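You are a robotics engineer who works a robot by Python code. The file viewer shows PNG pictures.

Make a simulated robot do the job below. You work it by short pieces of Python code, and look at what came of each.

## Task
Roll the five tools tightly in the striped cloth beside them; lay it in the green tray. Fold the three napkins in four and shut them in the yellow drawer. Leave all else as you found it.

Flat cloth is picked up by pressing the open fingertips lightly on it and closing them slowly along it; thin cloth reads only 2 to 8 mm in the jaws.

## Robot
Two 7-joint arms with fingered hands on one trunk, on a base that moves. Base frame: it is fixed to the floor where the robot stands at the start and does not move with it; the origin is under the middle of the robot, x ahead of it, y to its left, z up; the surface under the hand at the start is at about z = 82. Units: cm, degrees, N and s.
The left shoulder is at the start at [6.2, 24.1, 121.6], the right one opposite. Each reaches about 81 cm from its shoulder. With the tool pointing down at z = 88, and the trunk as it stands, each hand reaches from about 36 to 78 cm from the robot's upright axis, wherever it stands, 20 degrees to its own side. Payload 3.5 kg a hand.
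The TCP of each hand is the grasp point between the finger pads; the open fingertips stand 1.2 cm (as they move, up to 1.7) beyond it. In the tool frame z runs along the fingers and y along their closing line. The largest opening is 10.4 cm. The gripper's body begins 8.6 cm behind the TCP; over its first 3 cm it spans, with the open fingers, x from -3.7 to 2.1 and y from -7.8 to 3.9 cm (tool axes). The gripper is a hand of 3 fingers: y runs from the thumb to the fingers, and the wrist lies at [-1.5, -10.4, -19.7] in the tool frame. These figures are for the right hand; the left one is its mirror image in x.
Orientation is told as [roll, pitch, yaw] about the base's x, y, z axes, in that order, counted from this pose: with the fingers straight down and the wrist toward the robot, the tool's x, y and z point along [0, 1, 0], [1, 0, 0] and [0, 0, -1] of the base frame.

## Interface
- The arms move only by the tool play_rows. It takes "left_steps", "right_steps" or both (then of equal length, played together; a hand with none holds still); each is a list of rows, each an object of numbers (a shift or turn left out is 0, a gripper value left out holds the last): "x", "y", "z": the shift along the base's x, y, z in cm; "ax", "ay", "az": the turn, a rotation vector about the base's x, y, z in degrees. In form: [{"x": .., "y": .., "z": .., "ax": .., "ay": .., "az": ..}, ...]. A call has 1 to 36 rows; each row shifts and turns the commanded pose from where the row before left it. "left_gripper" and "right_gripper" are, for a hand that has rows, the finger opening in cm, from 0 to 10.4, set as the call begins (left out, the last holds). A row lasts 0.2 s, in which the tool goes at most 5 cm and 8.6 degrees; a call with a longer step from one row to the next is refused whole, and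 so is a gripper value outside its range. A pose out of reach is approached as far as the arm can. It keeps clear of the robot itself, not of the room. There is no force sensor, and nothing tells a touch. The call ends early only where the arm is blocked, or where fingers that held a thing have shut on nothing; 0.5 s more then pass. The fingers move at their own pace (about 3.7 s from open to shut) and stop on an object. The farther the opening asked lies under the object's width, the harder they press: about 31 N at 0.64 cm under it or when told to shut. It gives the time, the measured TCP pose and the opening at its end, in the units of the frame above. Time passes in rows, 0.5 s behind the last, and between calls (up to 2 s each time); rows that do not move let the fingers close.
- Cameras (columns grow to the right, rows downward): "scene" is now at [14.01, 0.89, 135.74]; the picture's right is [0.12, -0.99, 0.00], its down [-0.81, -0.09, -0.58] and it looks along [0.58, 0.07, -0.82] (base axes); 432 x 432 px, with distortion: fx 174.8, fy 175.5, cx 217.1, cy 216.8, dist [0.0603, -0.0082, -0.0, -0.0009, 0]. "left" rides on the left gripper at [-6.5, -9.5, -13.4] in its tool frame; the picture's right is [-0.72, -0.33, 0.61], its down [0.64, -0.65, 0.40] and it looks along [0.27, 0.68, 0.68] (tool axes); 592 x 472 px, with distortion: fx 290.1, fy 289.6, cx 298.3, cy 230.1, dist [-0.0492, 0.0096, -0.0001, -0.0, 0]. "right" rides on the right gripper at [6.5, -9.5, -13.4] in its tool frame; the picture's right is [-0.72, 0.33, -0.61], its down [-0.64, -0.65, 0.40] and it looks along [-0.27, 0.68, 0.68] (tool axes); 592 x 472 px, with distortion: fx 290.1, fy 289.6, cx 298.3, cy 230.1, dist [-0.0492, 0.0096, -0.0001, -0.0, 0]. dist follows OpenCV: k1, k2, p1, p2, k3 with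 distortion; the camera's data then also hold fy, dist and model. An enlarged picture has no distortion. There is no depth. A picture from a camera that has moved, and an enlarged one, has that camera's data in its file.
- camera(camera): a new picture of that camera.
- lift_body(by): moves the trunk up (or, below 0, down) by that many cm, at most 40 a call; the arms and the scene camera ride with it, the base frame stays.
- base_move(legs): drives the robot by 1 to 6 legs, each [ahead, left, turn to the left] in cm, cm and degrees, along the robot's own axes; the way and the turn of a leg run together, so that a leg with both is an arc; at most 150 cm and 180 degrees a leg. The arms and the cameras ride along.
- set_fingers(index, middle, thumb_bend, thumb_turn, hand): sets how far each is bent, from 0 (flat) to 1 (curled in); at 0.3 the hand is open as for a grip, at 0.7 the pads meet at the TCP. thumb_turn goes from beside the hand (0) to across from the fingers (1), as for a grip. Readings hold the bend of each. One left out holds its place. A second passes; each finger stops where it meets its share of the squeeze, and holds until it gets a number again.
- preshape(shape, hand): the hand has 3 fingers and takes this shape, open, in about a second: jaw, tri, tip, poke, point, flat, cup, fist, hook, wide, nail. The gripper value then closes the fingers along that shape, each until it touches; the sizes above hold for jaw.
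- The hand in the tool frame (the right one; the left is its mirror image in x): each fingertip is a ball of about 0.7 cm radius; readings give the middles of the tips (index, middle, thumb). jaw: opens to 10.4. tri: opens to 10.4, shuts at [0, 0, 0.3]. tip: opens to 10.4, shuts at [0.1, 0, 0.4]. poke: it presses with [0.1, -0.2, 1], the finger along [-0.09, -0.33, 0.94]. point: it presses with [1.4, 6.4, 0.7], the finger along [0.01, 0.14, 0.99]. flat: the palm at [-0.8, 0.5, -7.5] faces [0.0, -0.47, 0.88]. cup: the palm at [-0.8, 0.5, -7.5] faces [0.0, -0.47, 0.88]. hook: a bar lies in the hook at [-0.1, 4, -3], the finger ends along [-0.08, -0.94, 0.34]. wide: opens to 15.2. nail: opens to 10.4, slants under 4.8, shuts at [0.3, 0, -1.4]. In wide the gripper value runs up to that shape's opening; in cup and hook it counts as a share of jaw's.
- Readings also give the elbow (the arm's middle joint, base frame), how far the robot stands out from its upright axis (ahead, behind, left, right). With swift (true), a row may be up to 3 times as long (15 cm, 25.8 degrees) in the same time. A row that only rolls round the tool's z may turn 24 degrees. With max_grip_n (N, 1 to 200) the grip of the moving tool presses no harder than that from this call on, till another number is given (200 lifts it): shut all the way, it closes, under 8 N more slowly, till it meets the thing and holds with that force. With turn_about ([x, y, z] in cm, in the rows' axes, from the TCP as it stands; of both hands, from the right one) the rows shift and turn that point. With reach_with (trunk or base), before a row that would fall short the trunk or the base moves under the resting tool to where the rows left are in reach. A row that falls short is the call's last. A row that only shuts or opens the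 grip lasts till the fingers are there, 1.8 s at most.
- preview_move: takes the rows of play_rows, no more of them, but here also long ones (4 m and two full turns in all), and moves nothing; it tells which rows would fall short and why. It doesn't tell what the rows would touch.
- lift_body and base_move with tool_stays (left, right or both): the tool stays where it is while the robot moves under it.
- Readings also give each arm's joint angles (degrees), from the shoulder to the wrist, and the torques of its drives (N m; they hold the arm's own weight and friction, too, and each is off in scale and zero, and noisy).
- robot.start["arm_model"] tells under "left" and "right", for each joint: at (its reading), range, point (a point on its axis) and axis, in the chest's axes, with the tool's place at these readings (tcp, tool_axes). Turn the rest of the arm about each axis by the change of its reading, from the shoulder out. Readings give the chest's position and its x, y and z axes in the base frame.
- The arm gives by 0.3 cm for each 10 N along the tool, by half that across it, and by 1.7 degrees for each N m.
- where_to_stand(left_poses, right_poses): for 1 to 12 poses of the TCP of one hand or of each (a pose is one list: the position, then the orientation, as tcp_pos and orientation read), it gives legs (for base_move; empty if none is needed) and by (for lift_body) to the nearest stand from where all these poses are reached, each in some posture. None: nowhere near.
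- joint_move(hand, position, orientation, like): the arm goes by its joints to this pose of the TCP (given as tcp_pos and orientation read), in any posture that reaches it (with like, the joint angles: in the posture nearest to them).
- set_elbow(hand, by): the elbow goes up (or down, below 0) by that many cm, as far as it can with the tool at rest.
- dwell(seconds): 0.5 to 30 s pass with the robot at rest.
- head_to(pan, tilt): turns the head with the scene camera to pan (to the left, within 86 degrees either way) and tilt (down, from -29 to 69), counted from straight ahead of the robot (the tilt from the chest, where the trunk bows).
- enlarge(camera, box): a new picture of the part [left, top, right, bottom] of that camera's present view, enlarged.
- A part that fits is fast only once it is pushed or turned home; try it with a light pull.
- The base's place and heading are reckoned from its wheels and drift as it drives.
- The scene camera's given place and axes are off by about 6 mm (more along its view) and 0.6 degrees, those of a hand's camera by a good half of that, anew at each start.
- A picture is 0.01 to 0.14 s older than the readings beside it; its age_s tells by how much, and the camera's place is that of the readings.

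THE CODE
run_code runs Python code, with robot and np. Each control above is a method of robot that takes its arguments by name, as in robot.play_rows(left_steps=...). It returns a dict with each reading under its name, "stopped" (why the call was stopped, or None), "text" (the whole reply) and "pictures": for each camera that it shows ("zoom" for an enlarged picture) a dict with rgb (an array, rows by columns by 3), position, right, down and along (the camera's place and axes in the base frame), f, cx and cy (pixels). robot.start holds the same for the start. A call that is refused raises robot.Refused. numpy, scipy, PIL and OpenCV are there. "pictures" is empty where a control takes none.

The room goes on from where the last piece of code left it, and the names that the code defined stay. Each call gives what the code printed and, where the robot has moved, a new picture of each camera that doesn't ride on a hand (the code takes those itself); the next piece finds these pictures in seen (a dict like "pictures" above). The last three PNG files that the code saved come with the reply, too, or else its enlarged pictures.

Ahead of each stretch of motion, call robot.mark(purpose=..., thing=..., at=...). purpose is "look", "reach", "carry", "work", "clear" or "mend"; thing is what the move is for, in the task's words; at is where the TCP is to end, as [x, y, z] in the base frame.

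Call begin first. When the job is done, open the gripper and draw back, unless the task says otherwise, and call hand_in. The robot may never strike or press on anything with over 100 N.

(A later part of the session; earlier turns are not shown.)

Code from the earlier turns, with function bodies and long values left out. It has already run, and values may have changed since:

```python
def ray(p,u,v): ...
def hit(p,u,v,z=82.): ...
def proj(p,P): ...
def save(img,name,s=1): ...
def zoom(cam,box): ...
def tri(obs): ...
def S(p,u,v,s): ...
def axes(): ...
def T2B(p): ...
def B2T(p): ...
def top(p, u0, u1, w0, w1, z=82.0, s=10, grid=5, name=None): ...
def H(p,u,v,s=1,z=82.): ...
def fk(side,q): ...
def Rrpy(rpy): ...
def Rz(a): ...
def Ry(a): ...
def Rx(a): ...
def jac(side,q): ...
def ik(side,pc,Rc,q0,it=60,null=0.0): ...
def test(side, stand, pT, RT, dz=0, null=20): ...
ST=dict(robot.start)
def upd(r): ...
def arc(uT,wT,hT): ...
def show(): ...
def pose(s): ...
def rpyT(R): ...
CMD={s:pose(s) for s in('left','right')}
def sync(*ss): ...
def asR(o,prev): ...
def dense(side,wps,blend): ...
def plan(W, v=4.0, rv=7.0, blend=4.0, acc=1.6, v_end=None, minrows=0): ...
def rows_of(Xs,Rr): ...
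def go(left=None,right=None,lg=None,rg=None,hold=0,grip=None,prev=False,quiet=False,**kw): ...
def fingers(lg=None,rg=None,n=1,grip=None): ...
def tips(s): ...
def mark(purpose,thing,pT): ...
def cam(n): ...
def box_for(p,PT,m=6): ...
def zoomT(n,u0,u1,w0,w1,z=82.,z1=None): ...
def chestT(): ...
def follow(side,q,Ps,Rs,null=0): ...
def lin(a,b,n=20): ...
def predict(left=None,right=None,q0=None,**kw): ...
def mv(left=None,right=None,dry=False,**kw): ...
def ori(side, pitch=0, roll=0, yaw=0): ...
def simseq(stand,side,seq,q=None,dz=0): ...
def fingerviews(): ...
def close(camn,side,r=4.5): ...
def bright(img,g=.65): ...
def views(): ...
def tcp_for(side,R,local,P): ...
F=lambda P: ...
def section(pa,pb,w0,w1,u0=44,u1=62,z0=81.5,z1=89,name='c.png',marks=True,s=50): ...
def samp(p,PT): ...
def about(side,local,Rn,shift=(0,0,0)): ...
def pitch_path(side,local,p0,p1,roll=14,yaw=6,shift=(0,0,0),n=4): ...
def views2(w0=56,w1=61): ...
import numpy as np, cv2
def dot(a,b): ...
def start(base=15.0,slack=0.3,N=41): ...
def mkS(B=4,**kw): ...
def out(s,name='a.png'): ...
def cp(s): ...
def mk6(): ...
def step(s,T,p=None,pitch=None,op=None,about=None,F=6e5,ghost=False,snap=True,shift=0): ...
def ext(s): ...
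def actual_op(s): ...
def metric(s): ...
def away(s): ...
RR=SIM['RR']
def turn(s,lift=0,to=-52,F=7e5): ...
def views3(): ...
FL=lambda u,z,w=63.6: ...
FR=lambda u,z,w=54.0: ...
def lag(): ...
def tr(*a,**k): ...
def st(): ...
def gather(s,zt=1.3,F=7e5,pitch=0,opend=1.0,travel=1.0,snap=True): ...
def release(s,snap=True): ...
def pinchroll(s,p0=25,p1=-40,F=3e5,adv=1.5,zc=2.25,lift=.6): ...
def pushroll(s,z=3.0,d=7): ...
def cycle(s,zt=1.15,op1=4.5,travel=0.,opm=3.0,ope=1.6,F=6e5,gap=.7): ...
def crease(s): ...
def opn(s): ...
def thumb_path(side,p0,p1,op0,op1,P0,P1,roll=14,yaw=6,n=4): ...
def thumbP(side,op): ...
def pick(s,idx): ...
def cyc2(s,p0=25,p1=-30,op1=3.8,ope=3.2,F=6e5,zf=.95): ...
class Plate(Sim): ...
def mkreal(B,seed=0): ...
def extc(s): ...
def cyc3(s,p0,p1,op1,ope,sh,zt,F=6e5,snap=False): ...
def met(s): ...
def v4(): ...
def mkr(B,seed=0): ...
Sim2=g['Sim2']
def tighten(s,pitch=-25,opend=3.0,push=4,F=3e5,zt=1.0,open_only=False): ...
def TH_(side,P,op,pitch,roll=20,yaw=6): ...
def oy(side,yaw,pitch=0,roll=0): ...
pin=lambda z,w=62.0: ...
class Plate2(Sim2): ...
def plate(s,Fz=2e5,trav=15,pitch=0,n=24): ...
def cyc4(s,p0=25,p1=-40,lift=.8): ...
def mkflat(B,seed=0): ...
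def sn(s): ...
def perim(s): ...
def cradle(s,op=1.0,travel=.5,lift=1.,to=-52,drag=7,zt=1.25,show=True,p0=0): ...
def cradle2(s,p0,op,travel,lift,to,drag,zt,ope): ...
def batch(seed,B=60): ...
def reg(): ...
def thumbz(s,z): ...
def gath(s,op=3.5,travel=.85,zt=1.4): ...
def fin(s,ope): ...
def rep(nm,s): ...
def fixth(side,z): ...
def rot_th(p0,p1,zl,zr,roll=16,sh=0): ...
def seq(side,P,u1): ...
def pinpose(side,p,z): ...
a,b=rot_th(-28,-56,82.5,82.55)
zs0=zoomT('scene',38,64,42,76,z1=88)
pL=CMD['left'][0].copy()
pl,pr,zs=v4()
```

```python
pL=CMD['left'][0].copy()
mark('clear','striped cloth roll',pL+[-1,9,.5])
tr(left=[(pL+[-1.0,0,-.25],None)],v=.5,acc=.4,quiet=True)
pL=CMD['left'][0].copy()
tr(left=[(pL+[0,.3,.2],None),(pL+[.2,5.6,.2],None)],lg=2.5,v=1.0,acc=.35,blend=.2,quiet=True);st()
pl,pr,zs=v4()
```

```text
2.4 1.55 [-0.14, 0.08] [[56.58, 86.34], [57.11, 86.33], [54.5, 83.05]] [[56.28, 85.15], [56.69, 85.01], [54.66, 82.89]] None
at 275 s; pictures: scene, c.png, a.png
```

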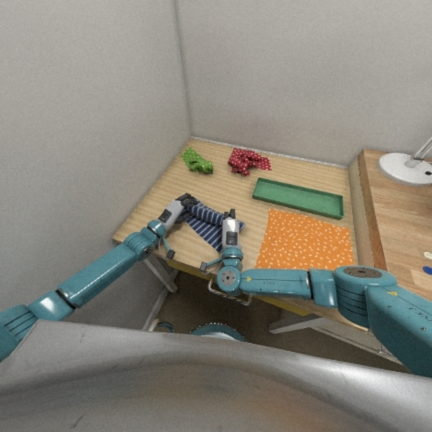

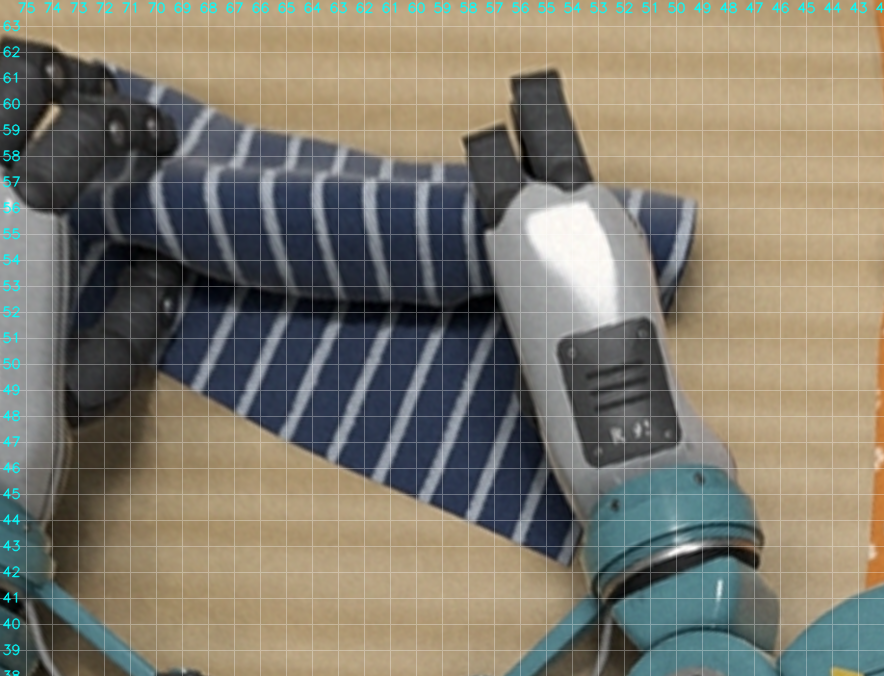

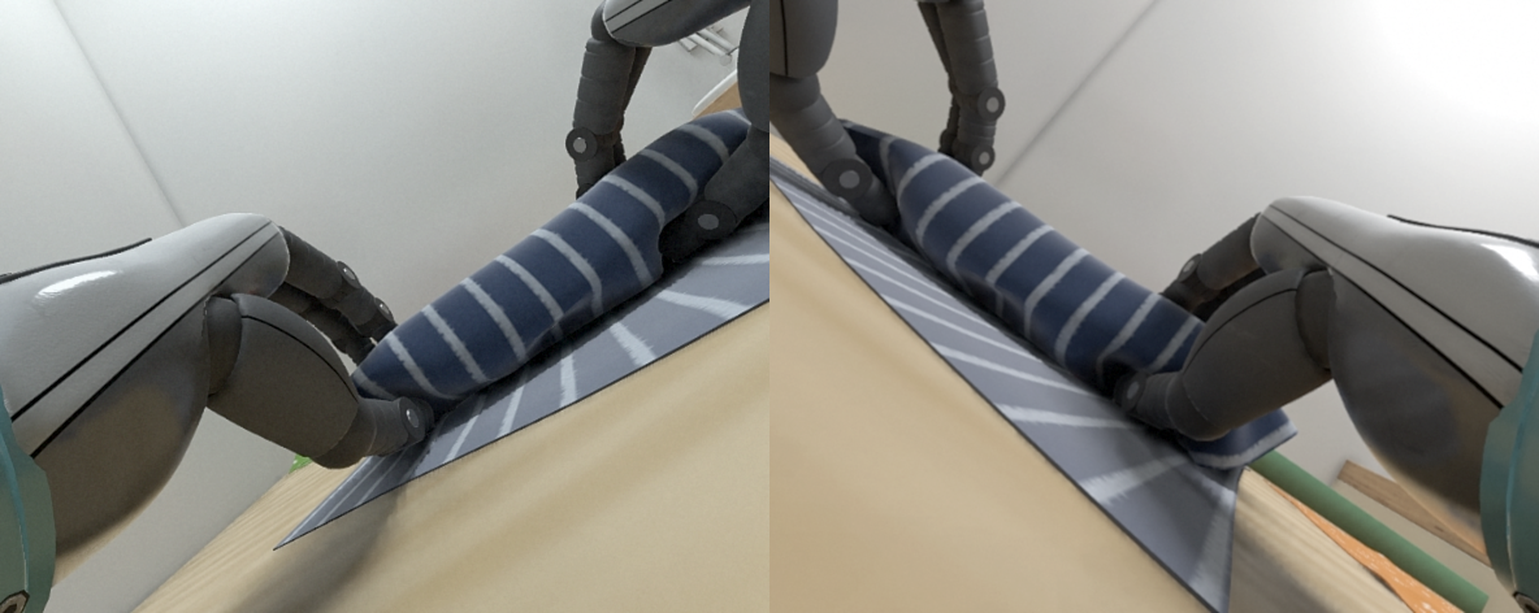

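```python
pL=CMD['left'][0].copy();pR=CMD['right'][0].copy()
tr(left=[(pL+[-.3,.2,-.75],None)],lg=0,grip=8,v=.2,acc=.2,hold=2,quiet=True);st()
tr(right=[(pR+[0,-.2,.8],None),(pR+[-.2,-5,.85],None)],rg=2.5,v=1.0,acc=.35,blend=.2,quiet=True);st()
pl,pr,zs=v4()
```

```text
0.0 1.56 [-0.14, 0.09] [[55.47, 84.32], [55.97, 84.22], [55.08, 83.18]] [[56.27, 85.18], [56.69, 85.02], [54.66, 82.9]] None
0.0 2.38 [-0.16, 0.05] [[55.47, 84.3], [55.88, 84.22], [55.08, 83.16]] [[56.37, 86.28], [56.79, 86.15], [54.21, 83.04]] None
at 279 s; pictures: scene, c.png, a.png
```

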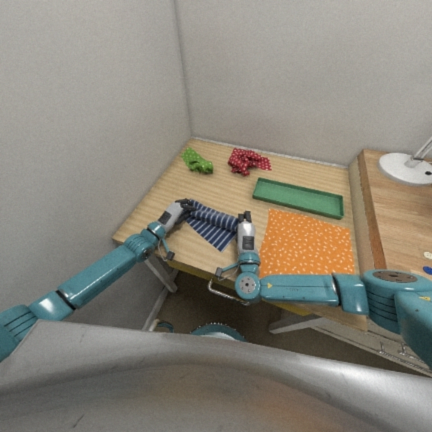

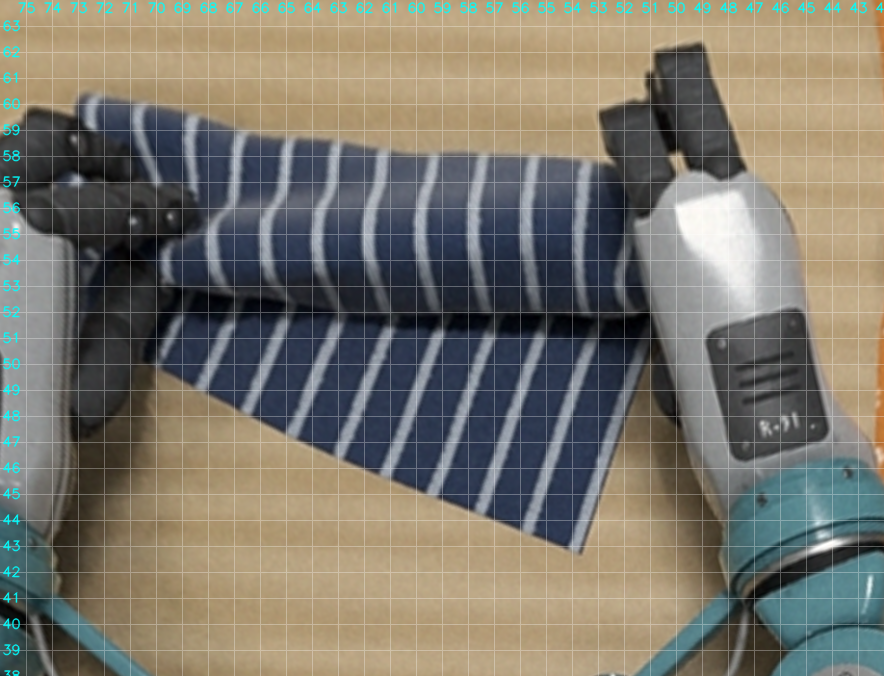

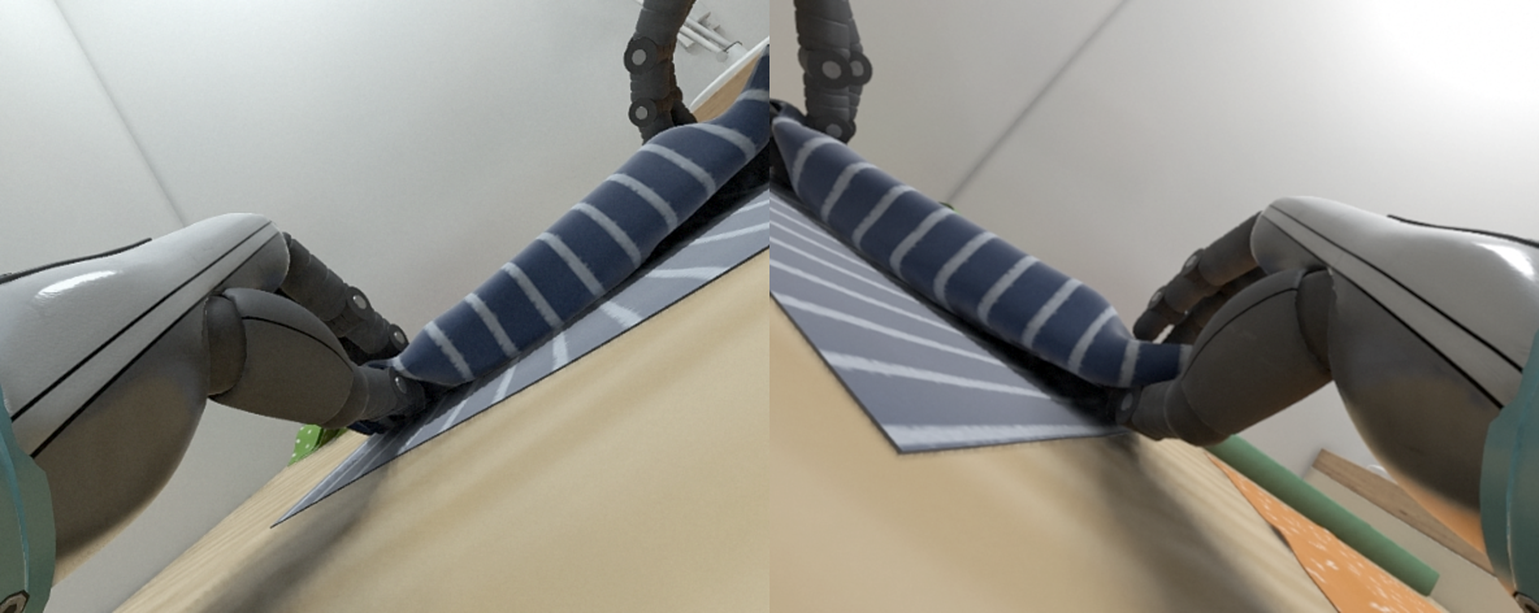

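```python
pR=CMD['right'][0].copy()
tr(right=[(pR+[-.2,.4,-.85],None)],rg=0,grip=8,v=.22,acc=.2,hold=2,quiet=True);st()
pL=CMD['left'][0].copy();pR=CMD['right'][0].copy()
mark('work','striped cloth roll',pR+[10.3,1.5,.3])
a=[(pL+[1,.1,.45],None),(pL+[10,1.5,.45],None)];b=[(pR+[1,.1,.45],None),(pR+[10.3,1.3,.45],None)]
mv(a,b,dry=True)
tr(a,b,v=1.5,acc=.4,quiet=True);st()
def v5(u0=48,u1=74):
    pl=cam('left');pr=cam('right');zs=zoomT('scene',u0,u1,44,78,z1=88)
    top(zs,u0,u1,44,78,z=83,s=26,grid=1,name='c.png');save(np.hstack([bright(pl['rgb'],.75),bright(pr['rgb'],.75)]),'a.png',1.3);return pl,pr,zs
pl,pr,zs=v5()
```

```text
0.0 0.0 [-0.14, 0.06] [[55.46, 84.32], [55.87, 84.24], [55.07, 83.18]] [[55.42, 84.3], [55.76, 84.08], [54.7, 83.18]] None
left q [ 33.  26. -45.  66.  25.  20.  17.] elb end [19. 82. 98.] max w 82.9 min z 95.4 err 0.0
right q [  55.   16. -100.   76.  -50.  -74.  124.] elb end [ 41.  20. 101.] max w 20.4 min z 98.9 err 0.0
5 rows: every row is in reach
left fingertips at the last pose, as now bent (base frame): [[93.5, 20.0, 84.8], [94.9, 21.1, 84.7], [93.7, 20.9, 83.7]]
right fingertips at the last pose, as now bent (base frame): [[84.2, 6.0, 84.7], [83.6, 4.5, 84.5], [83.2, 5.8, 83.5]]
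0.0 0.0 [-0.14, 0.02] [[65.44, 84.77], [65.85, 84.7], [65.05, 83.63]] [[65.53, 84.75], [66.13, 84.54], [64.93, 83.59]] None
at 284 s; pictures: scene, c.png, a.png
```

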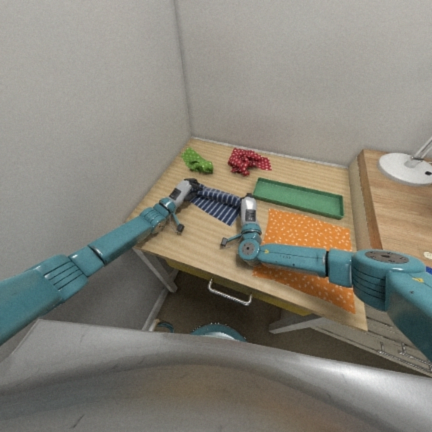

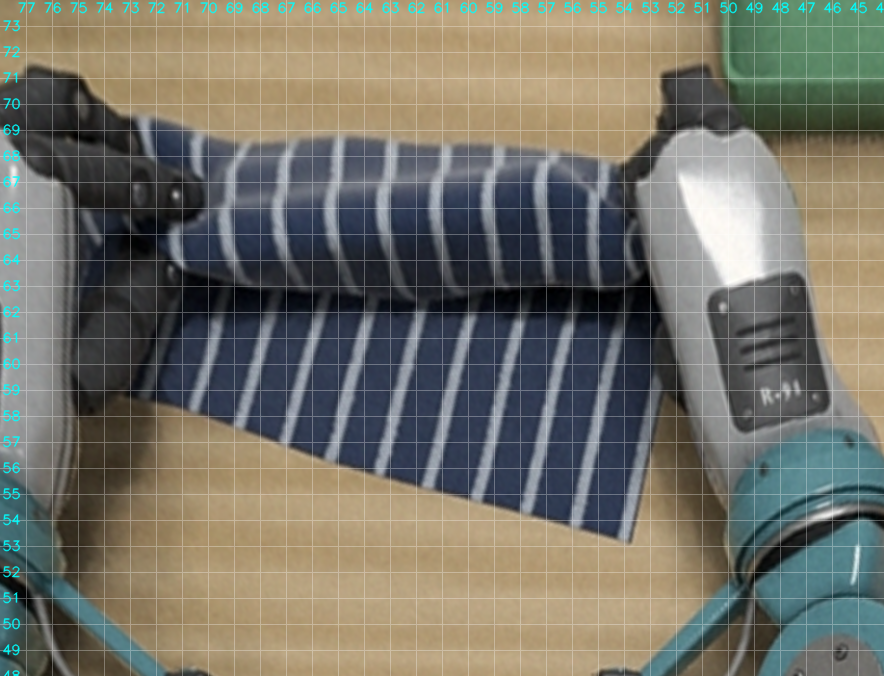

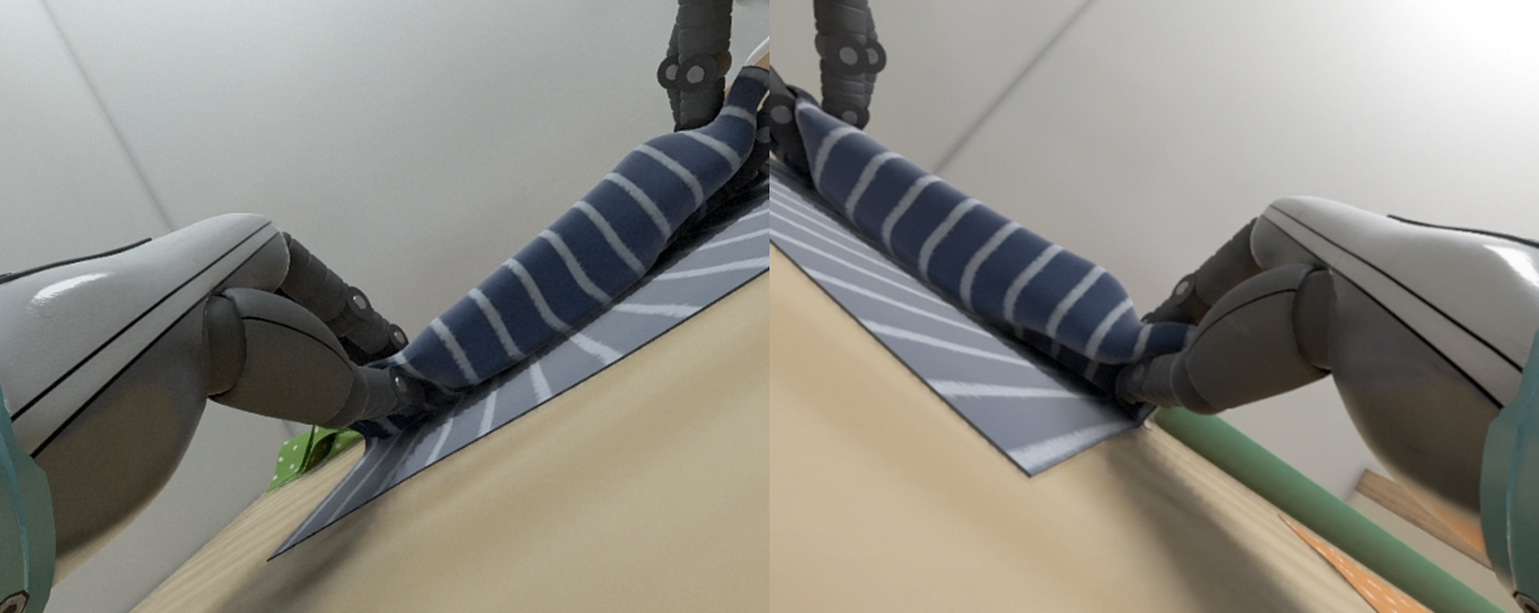

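```python
pL=CMD['left'][0].copy();pR=CMD['right'][0].copy()
mark('clear','striped cloth roll',pR+[-4,0,5])
tr([(pL+[-.2,0,1.15],None)],[(pR+[-.2,0,1.15],None)],lg=3.6,rg=3.6,v=.25,acc=.25,quiet=True);st()
pL=CMD['left'][0].copy();pR=CMD['right'][0].copy()
oL=ori('left',-28,3,16);oR=ori('right',-28,3,16)
a=[(pL+[-3,0,.2],None),(pL+[-4.5,-.5,2.5],None),((62,68.5,90),oL)];b=[(pR+[-3,0,.2],None),(pR+[-4.5,.3,2.5],None),((62,54.5,90),oR)]
mv(a,b,dry=True)
tr(a,b,v=1.8,acc=.6,blend=1.5,quiet=True)
for sd in('left','right'): upd(robot.preshape(shape='flat',hand=sd))
sync();show();print(ST['left_fingertips'],ST['right_fingertips'],tips('left').round(1),tips('right').round(1))
pl,pr,zs=v5();save(bright(zs['rgb'],.75),'b.png',2)
```

```text
3.56 3.65 [-0.08, 0.03] [[66.47, 87.74], [66.96, 87.65], [63.74, 83.52]] [[66.64, 87.53], [67.1, 87.43], [63.83, 83.4]] None
left q [ 34.  28. -36.  99.  24. -42.  10.] elb end [19. 83. 98.] max w 83.7 min z 96.5 err 0.0
right q [ 65.  16. -89.  97.  -5. -81.  84.] elb end [ 45.  21. 106.] max w 21.4 min z 101.2 err 0.0
8 rows: every row is in reach
left fingertips at the last pose, as now bent (base frame): [[91.0, 18.6, 90.6], [92.3, 19.7, 90.8], [88.7, 22.6, 88.4]]
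right fingertips at the last pose, as now bent (base frame): [[84.5, 9.3, 90.8], [84.0, 7.7, 90.9], [79.9, 10.1, 88.6]]
t 290.9 stop None | base [ 7.1 43. ] 13.2 out [68.0, 24.0, 44.0, 35.0] chest [ 11.   43.9 121.8]
  left [61.96 68.51 89.89] [  5.3 -27.  -17.8] w 0.0 [0.0, 0.0, 0.7, 0.0] elb [19. 83. 98.] q [ 33.  27. -35.  99.  24. -42.   9.]
  right [61.94 54.61 90.02] [ -5.3 -26.8  18. ] w 9.6 [0.05, 0.05, 0.34, 0.21] elb [ 45.  21. 106.] q [ 66.  16. -89.  97.  -5. -81.  85.]
[[-1.22, 9.57, -2.41], [1.12, 10.55, -1.88], [-4.03, 5.61, -4.79]] [[1.05, 9.27, -1.86], [-1.09, 10.0, -1.29], [4.54, 5.5, -4.6]] [[68.7 64.8 96.3]
 [70.3 66.8 96.4]
 [63.5 63.3 96.4]] [[68.7 58.1 95.8]
 [70.1 56.3 95.8]
 [63.3 60.2 96.2]]
at 291 s; pictures: scene, c.png, a.png, b.png
```

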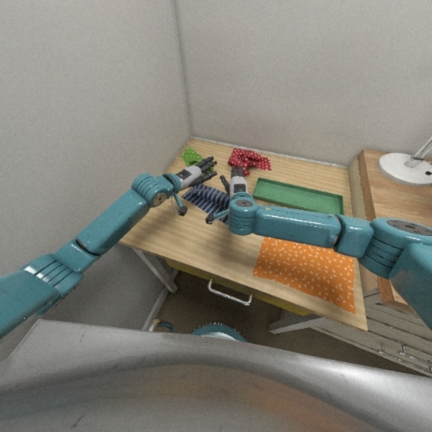

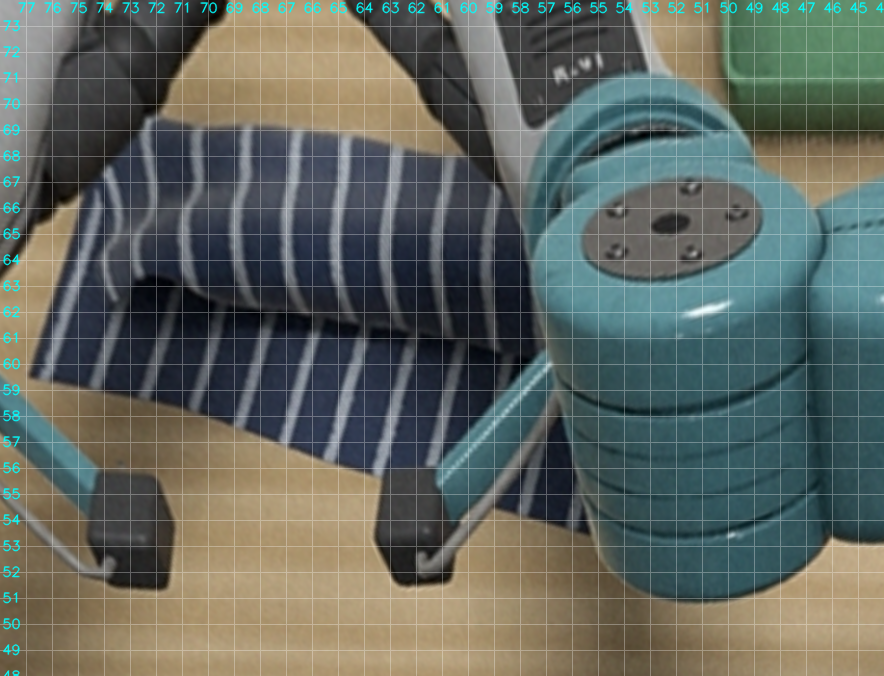

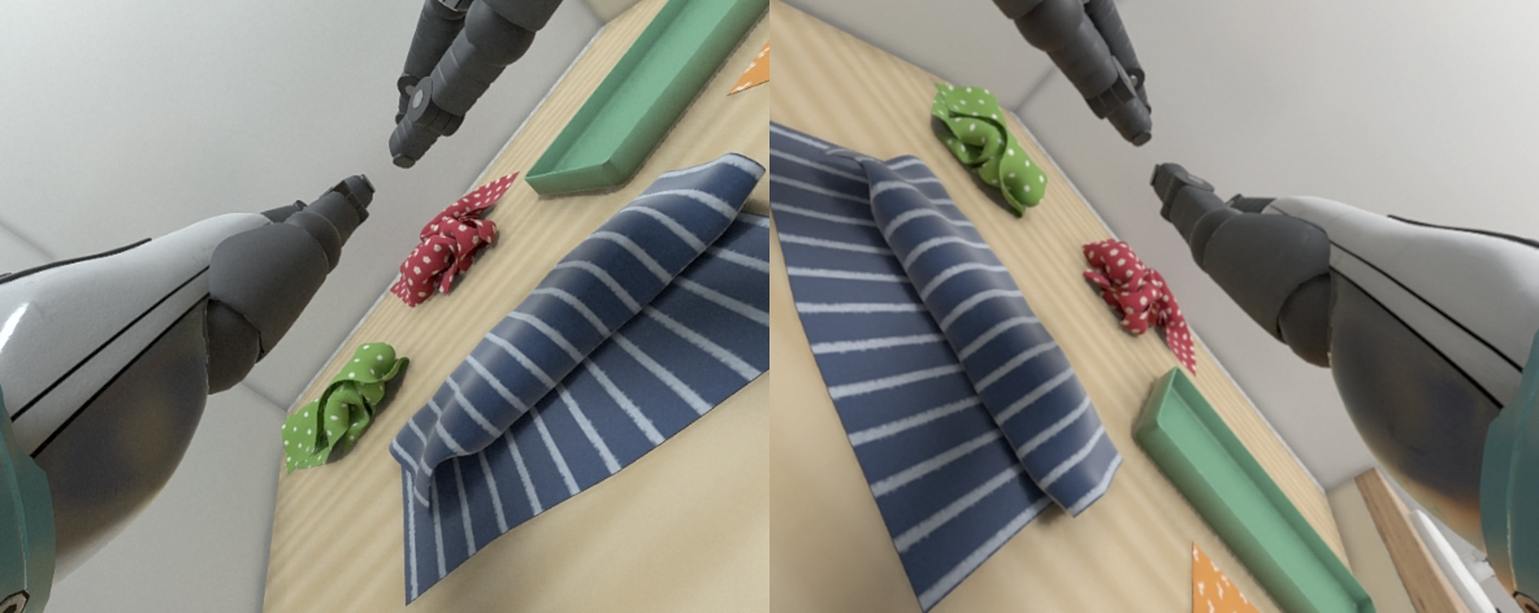

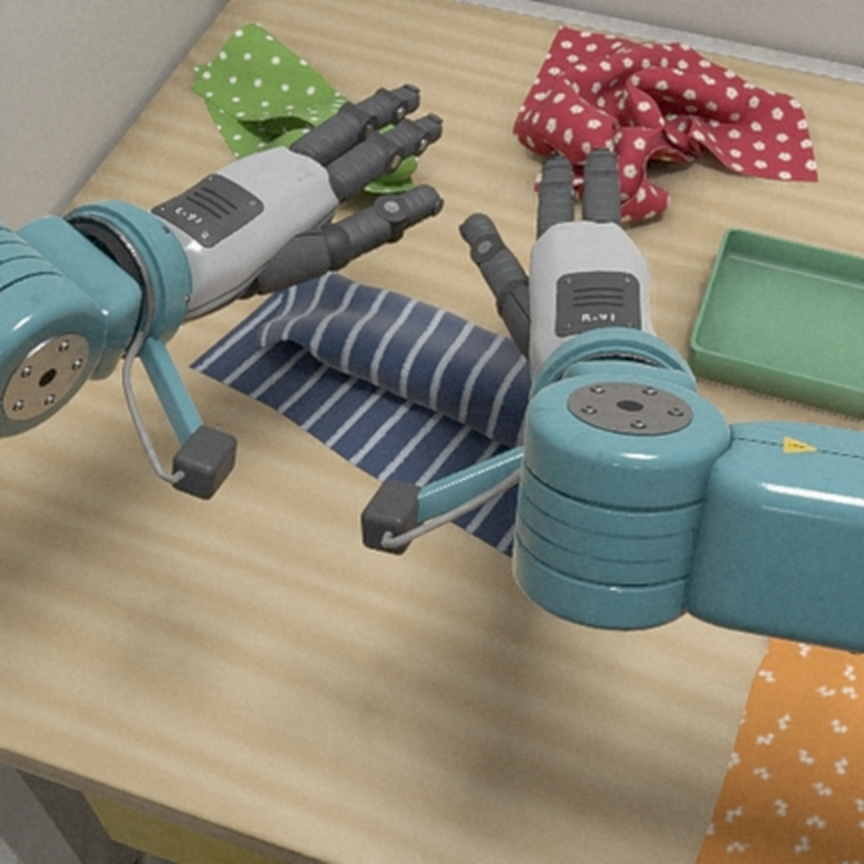

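```python
upd(robot.camera(camera='left'))
print(ST['right_fingertips'],ST['right_bend'])
zl=zoom('left',[280,100,592,430]);zr=zoom('right',[0,80,300,410])
save(np.vstack([section(zl,zr,w,w+4,54,72,name=None) for w in (56,60,64.5)]),'b.png')
zs=zoomT('scene',52,74,48,78,z1=88)
save(np.vstack([section(zl,zs,w,w+4,54,72,name=None) for w in (60,65)]),'c.png')
```

```text
[[1.05, 9.27, -1.86], [-1.09, 10.0, -1.29], [4.54, 5.5, -4.6]] [0.05, 0.05, 0.34, 0.21]
at 291 s; pictures: b.png, c.png
```

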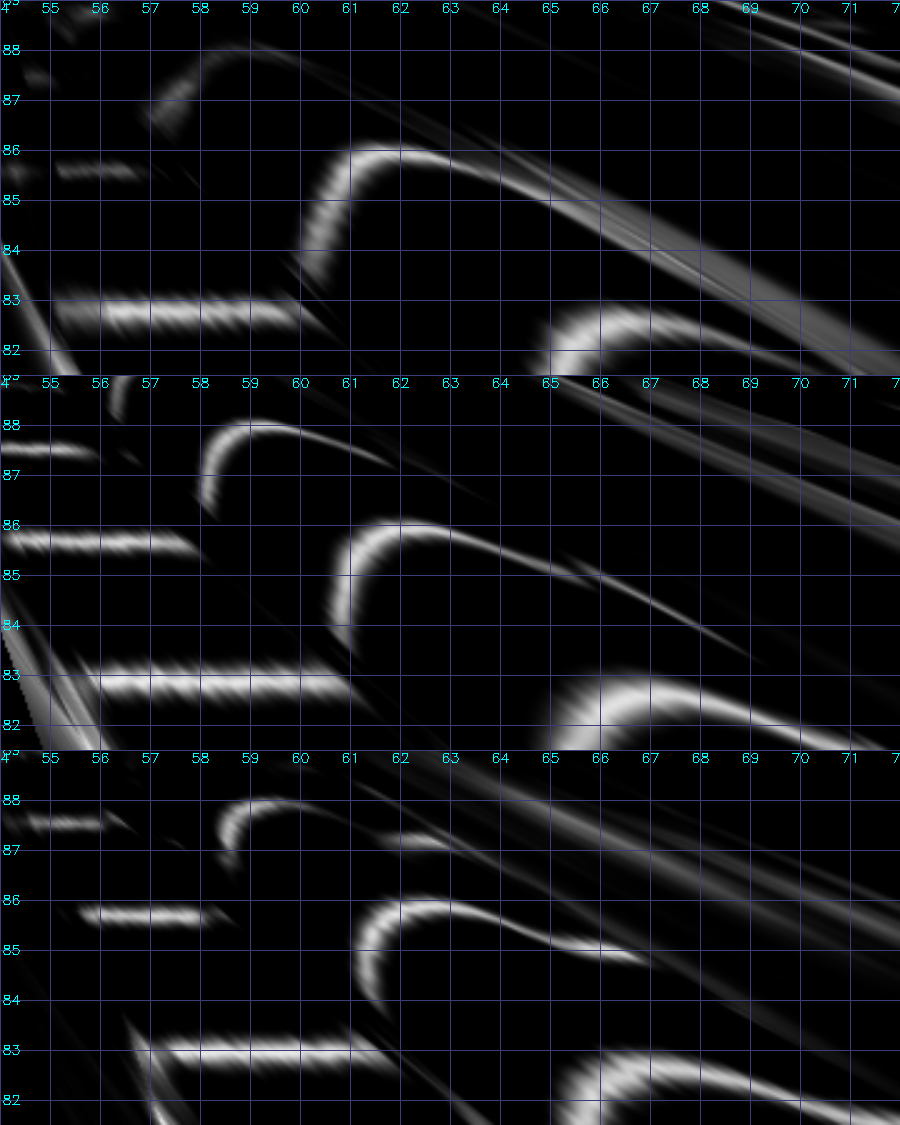

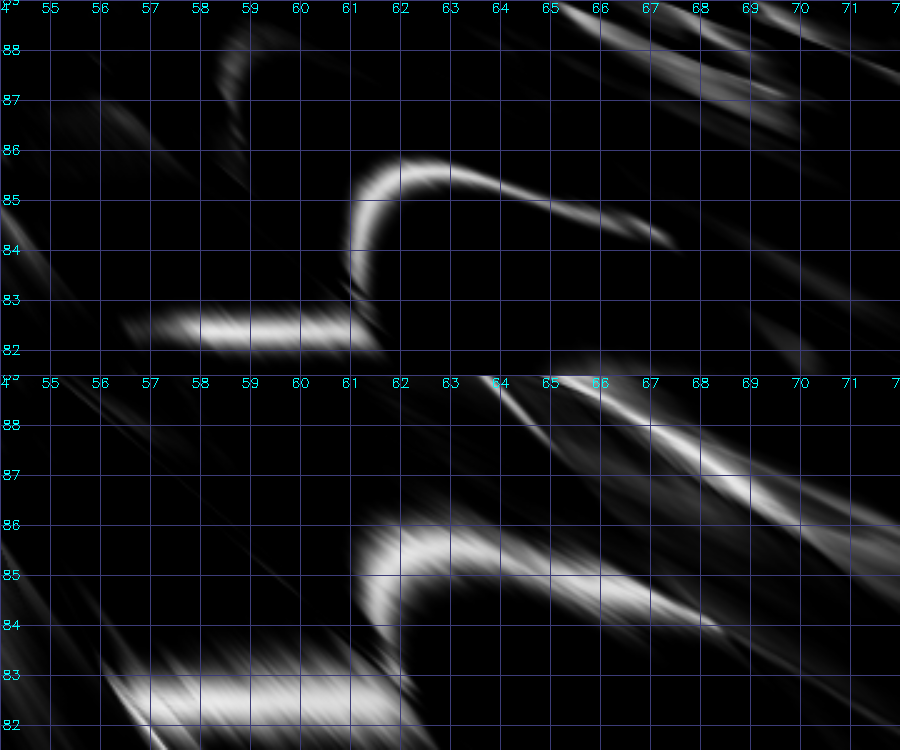

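```python
def mk41(B,seed=0):
    rg=np.random.default_rng(seed)
    pts=np.array([-8.6+.09j,2.6+.09j,3.3+.4j,3.55+1.1j,3.3+1.8j,2.6+2.1j,-1.4+3.45j,-2.4+3.3j,-3.1+2.5j,-3.3+1.1j,-3.0+.5j,-2.3+.28j,2.5+.28j,3.1+.55j,3.3+1.1j,3.1+1.7j,2.5+1.9j])
    d=np.r_[0,np.cumsum(np.abs(np.diff(pts)))]; t=np.linspace(0,30,41); x=np.interp(t,d,pts.real)+1j*np.interp(t,d,pts.imag)
    c0=np.array([-2.25+1.25j,-.72+1.05j,.72+1.15j,-1.55+2.55j,2.3+1.2j])
    s=Sim2(x,c0,B,mu_f=rg.uniform(.9,1.4,B),mu_r=rg.uniform(.4,.9,B),mu_rr=rg.uniform(.2,.5,B),mu_t=rg.uniform(.35,.7,B),mu_c=rg.uniform(.35,.9,B),roll=rg.uniform(.02,.06,B),bl=rg.uniform(1.1,1.7,B))
    s.cur=(np.zeros(B)+9j,0.,10.4); s.fr=[]; step(s,.5,snap=False); return s
def plateH(s,h,trav=18,pitch=0.):
    s.__class__=Plate2; rad=s.rad.copy(); s.rad=np.r_[RR,np.ones(8)*1.6]
    a,b=extc(s); c0=(a+b)/2
    s.cur=(c0+2.6+1j*6,pitch,0.); s.d[:]=0;s.vd[:]=0
    step(s,.4,p=c0+2.6+1j*(h+1.6),snap=False);fm=0
    for i in range(4): step(s,.5,shift=-trav/4,snap=False);sn(s);fm=np.maximum(fm,s.d.imag.sum(1)*25)
    step(s,.3,shift=4j,snap=False); s.__class__=Sim2; s.rad=rad; away(s); step(s,.3,snap=False); sn(s); return fm
B=20;G0=mk41(B,5);sn(G0);print([np.median(x).round(1) for x in met(G0)],np.median(perim(G0)),np.median(G0.x.imag.max(1)))
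h=np.repeat([2.3,2.6,2.9,3.15],5);s=cp(G0);fm=plateH(s,h);m=met(s)
for k in range(4): sl=slice(5*k,5*k+5);print(h[sl][0],'w',m[0][sl].round(1),'free',m[2][sl].round(1),'wind',m[1][sl].round(2),'F',fm[sl].round(0))
im=np.vstack(G0.fr+s.fr);save(np.vstack([im[:,:1500],im[:,1500:]]),'a.png',1)
```

```text
[np.float64(7.3), np.float64(1.5), np.float64(5.3)] 16.962079659394487 3.045857590413629
2.3 w [7.3 7.  7.4 6.8 7.2] free [ 2.6 -2.8  5.  -0.9  3.8] wind [1.57 1.84 1.48 1.84 1.52] F [4. 8. 3. 3. 4.]
2.6 w [7.5 7.7 7.6 7.7 7.2] free [-2.2  1.4 -1.5  4.1  3.2] wind [1.82 1.55 1.76 1.48 1.54] F [2. 2. 2. 0. 3.]
2.9 w [7.2 7.  7.3 6.7 7.3] free [ 2.6 -1.6  0.4 -2.3  2.1] wind [1.53 1.89 1.79 1.79 1.56] F [ 0.  8.  0. 11.  1.]
3.15 w [7.3 7.3 7.2 7.3 7.3] free [5.3 5.3 5.4 5.3 5.2] wind [1.47 1.48 1.48 1.47 1.48] F [0. 0. 0. 0. 0.]
at 291 s; pictures: a.png
```

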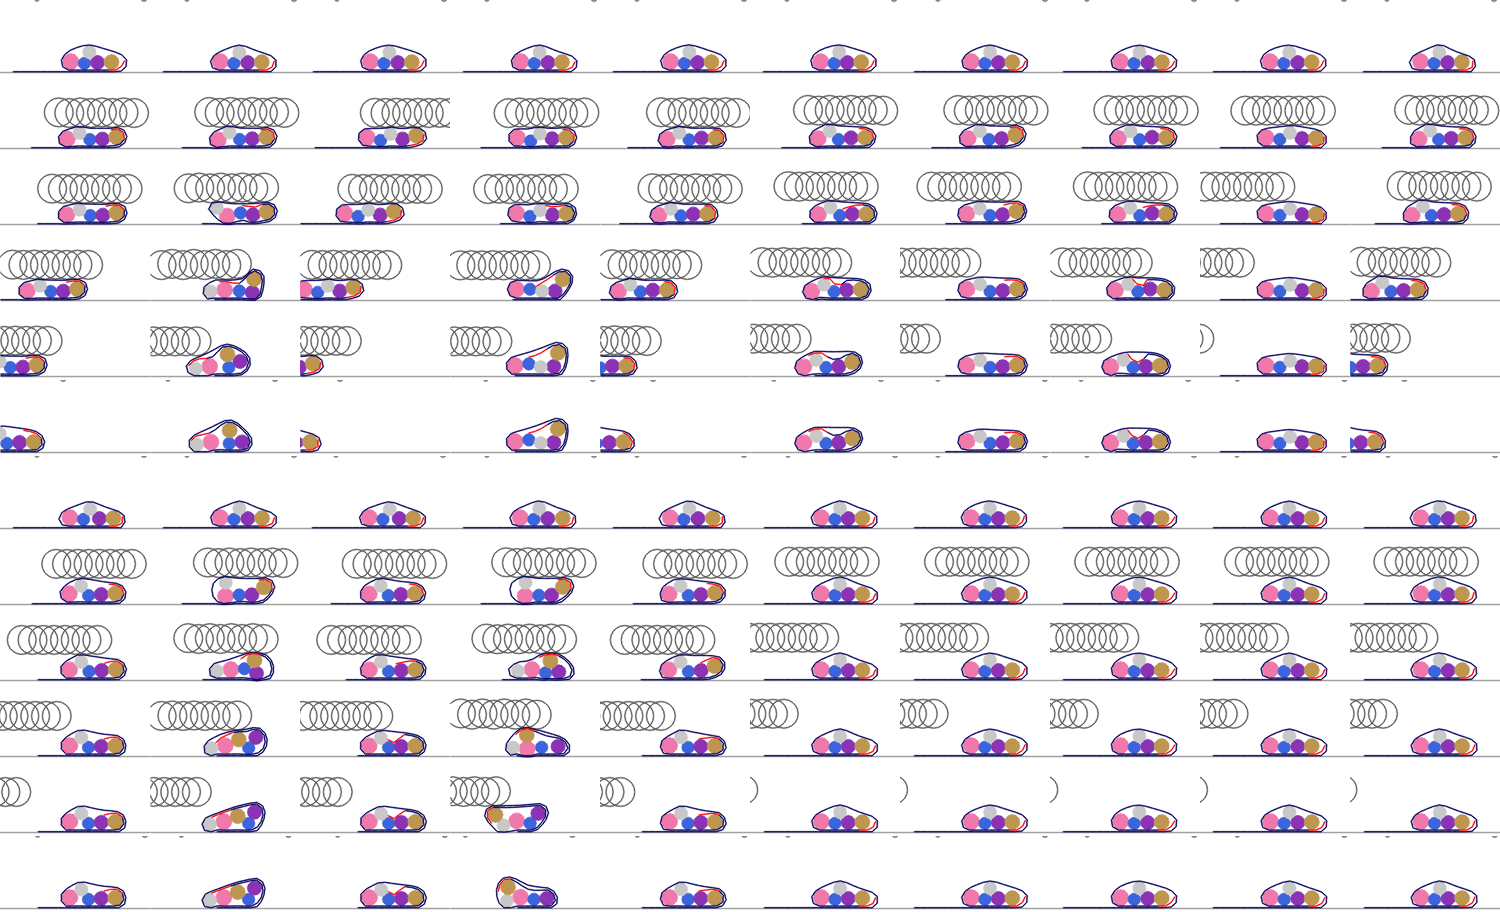

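```python
oL=ori('left',-27.5,3,16);oR=ori('right',-27.5,3,16)
mark('work','striped cloth roll',(45,62,79.7))
a=[((62.6,68.7,80.3),oL)];b=[((60.7,56.0,80.3),oR)]
mv(a+[((45.6,71.5,79.6),None)],b+[((43.7,58.8,79.6),None)],dry=True)
tr(a,b,v=2,acc=.5);print(lag(),ST['right_fingertips'],ST['left_joint torques'],ST['right_joint torques'])
pl,pr,zs=v5()
```

```text
left q [ -3.  39. -25. 113.  15. -23.  11.] elb end [ 2. 85. 97.] max w 84.8 min z 95.7 err 0.0
right q [  46.    0. -103.   93.  -24.  -97.   95.] elb end [36. 28. 98.] max w 27.8 min z 97.9 err 0.0
9 rows: every row is in reach
left fingertips at the last pose, as now bent (base frame): [[81.7, 25.7, 85.9], [84.2, 26.3, 86.1], [76.5, 27.5, 86.1]]
right fingertips at the last pose, as now bent (base frame): [[76.9, 22.4, 85.3], [77.1, 20.0, 85.3], [73.7, 27.1, 85.7]]
t 293.1 stop None | base [ 7.1 43. ] 13.2 out [69.0, 24.0, 42.0, 32.0] chest [ 11.   43.8 121.8]
  left [62.63 68.59 80.33] [  5.3 -26.5 -18.1] w 0.0 [0.0, 0.0, 0.7, 0.0] elb [18. 81. 96.] q [ 31.  23. -39.  82.  24. -25.   4.]
  right [60.69 56.03 80.32] [ -5.3 -26.4  18. ] w 0.0 [0.0, 0.0, 0.7, 0.0] elb [ 42.  24. 102.] q [ 58.   9. -94.  81. -14. -73.  93.]
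[0.03, 0.02] [[1.19, 9.6, -2.52], [-1.12, 10.63, -1.91], [4.0, 5.63, -4.68]] [8.79, 1.16, 3.16, 4.96, 0.09, 0.85, 0.08] [10.02, -0.49, 4.92, 1.49, -0.64, 0.25, 0.21]
at 293 s; pictures: scene, c.png, a.png
```

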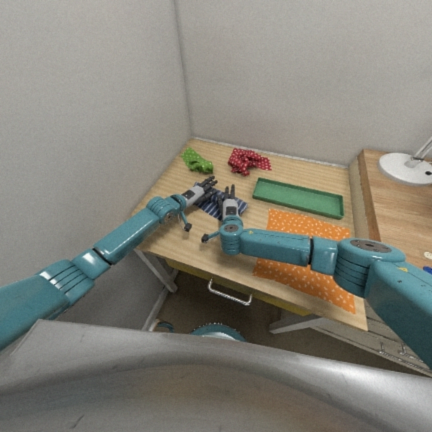

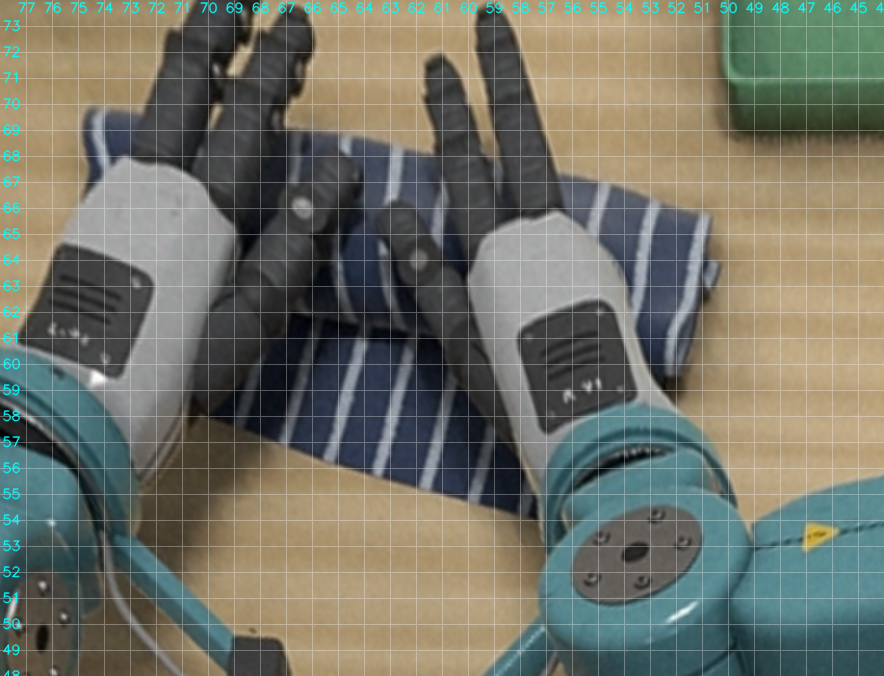

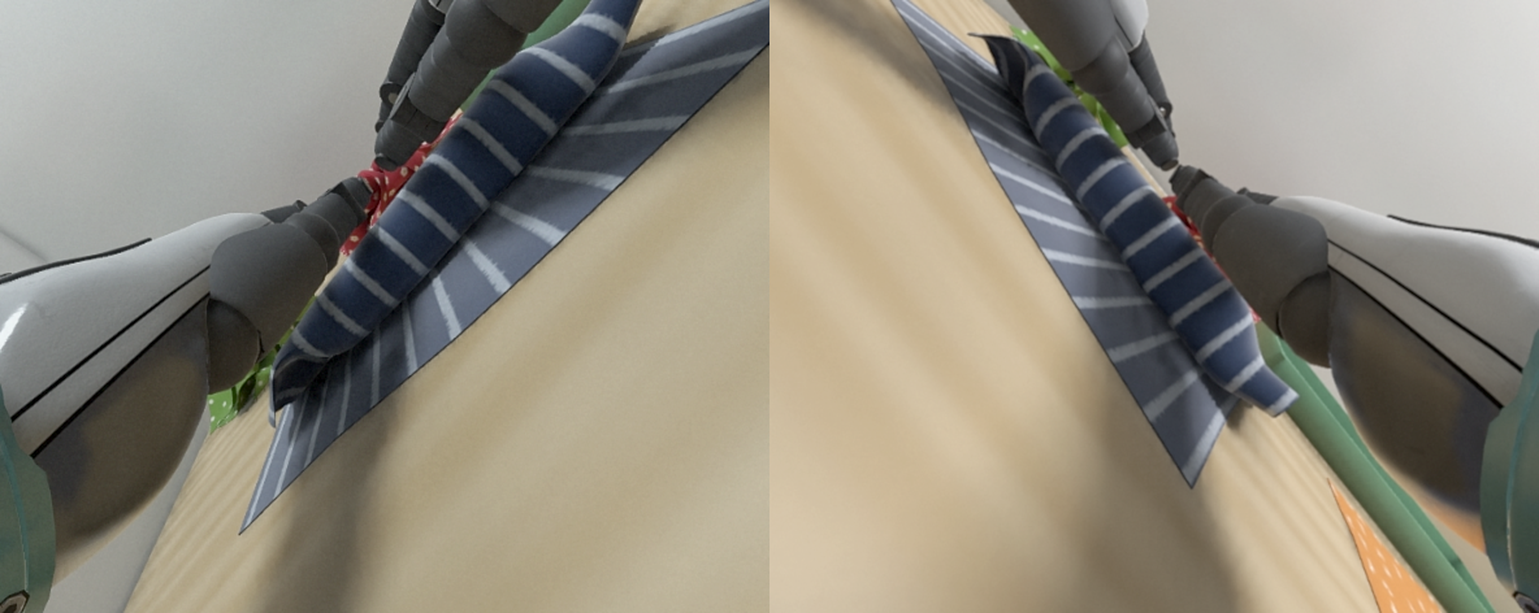

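```python
def stroke(d,dz=0,dzR=None,yl=None,v=1.0):
    pL=CMD['left'][0].copy();pR=CMD['right'][0].copy();dv=np.array([-d,d*.15,0]);dzR=dz if dzR is None else dzR
    tr([(pL+[0,0,dz]+dv*.05,None),(pL+dv+[0,0,dz],None if yl is None else ori('left',-27.5,3,yl))],[(pR+[0,0,dzR]+dv*.05,None),(pR+dv+[0,0,dzR],None)],v=v,acc=.4,blend=.3,quiet=True)
    print(lag(),tips('left')[:,2].round(2),tips('right')[:,2].round(2),ST['left_joint torques'],ST['right_joint torques'])
stroke(4,-.62)
pl,pr,zs=v5();section(pl,pr,60,65,52,70,name='b.png')
```

```text
[-0.01, -0.03] [85.99 86.15 86.13] [86.05 86.16 85.99] [7.71, 1.75, 3.5, 5.51, -0.12, 0.84, 0.15] [8.81, -1.62, 4.56, 1.47, -0.63, 0.23, 0.25]
at 295 s; pictures: scene, c.png, a.png, b.png
```

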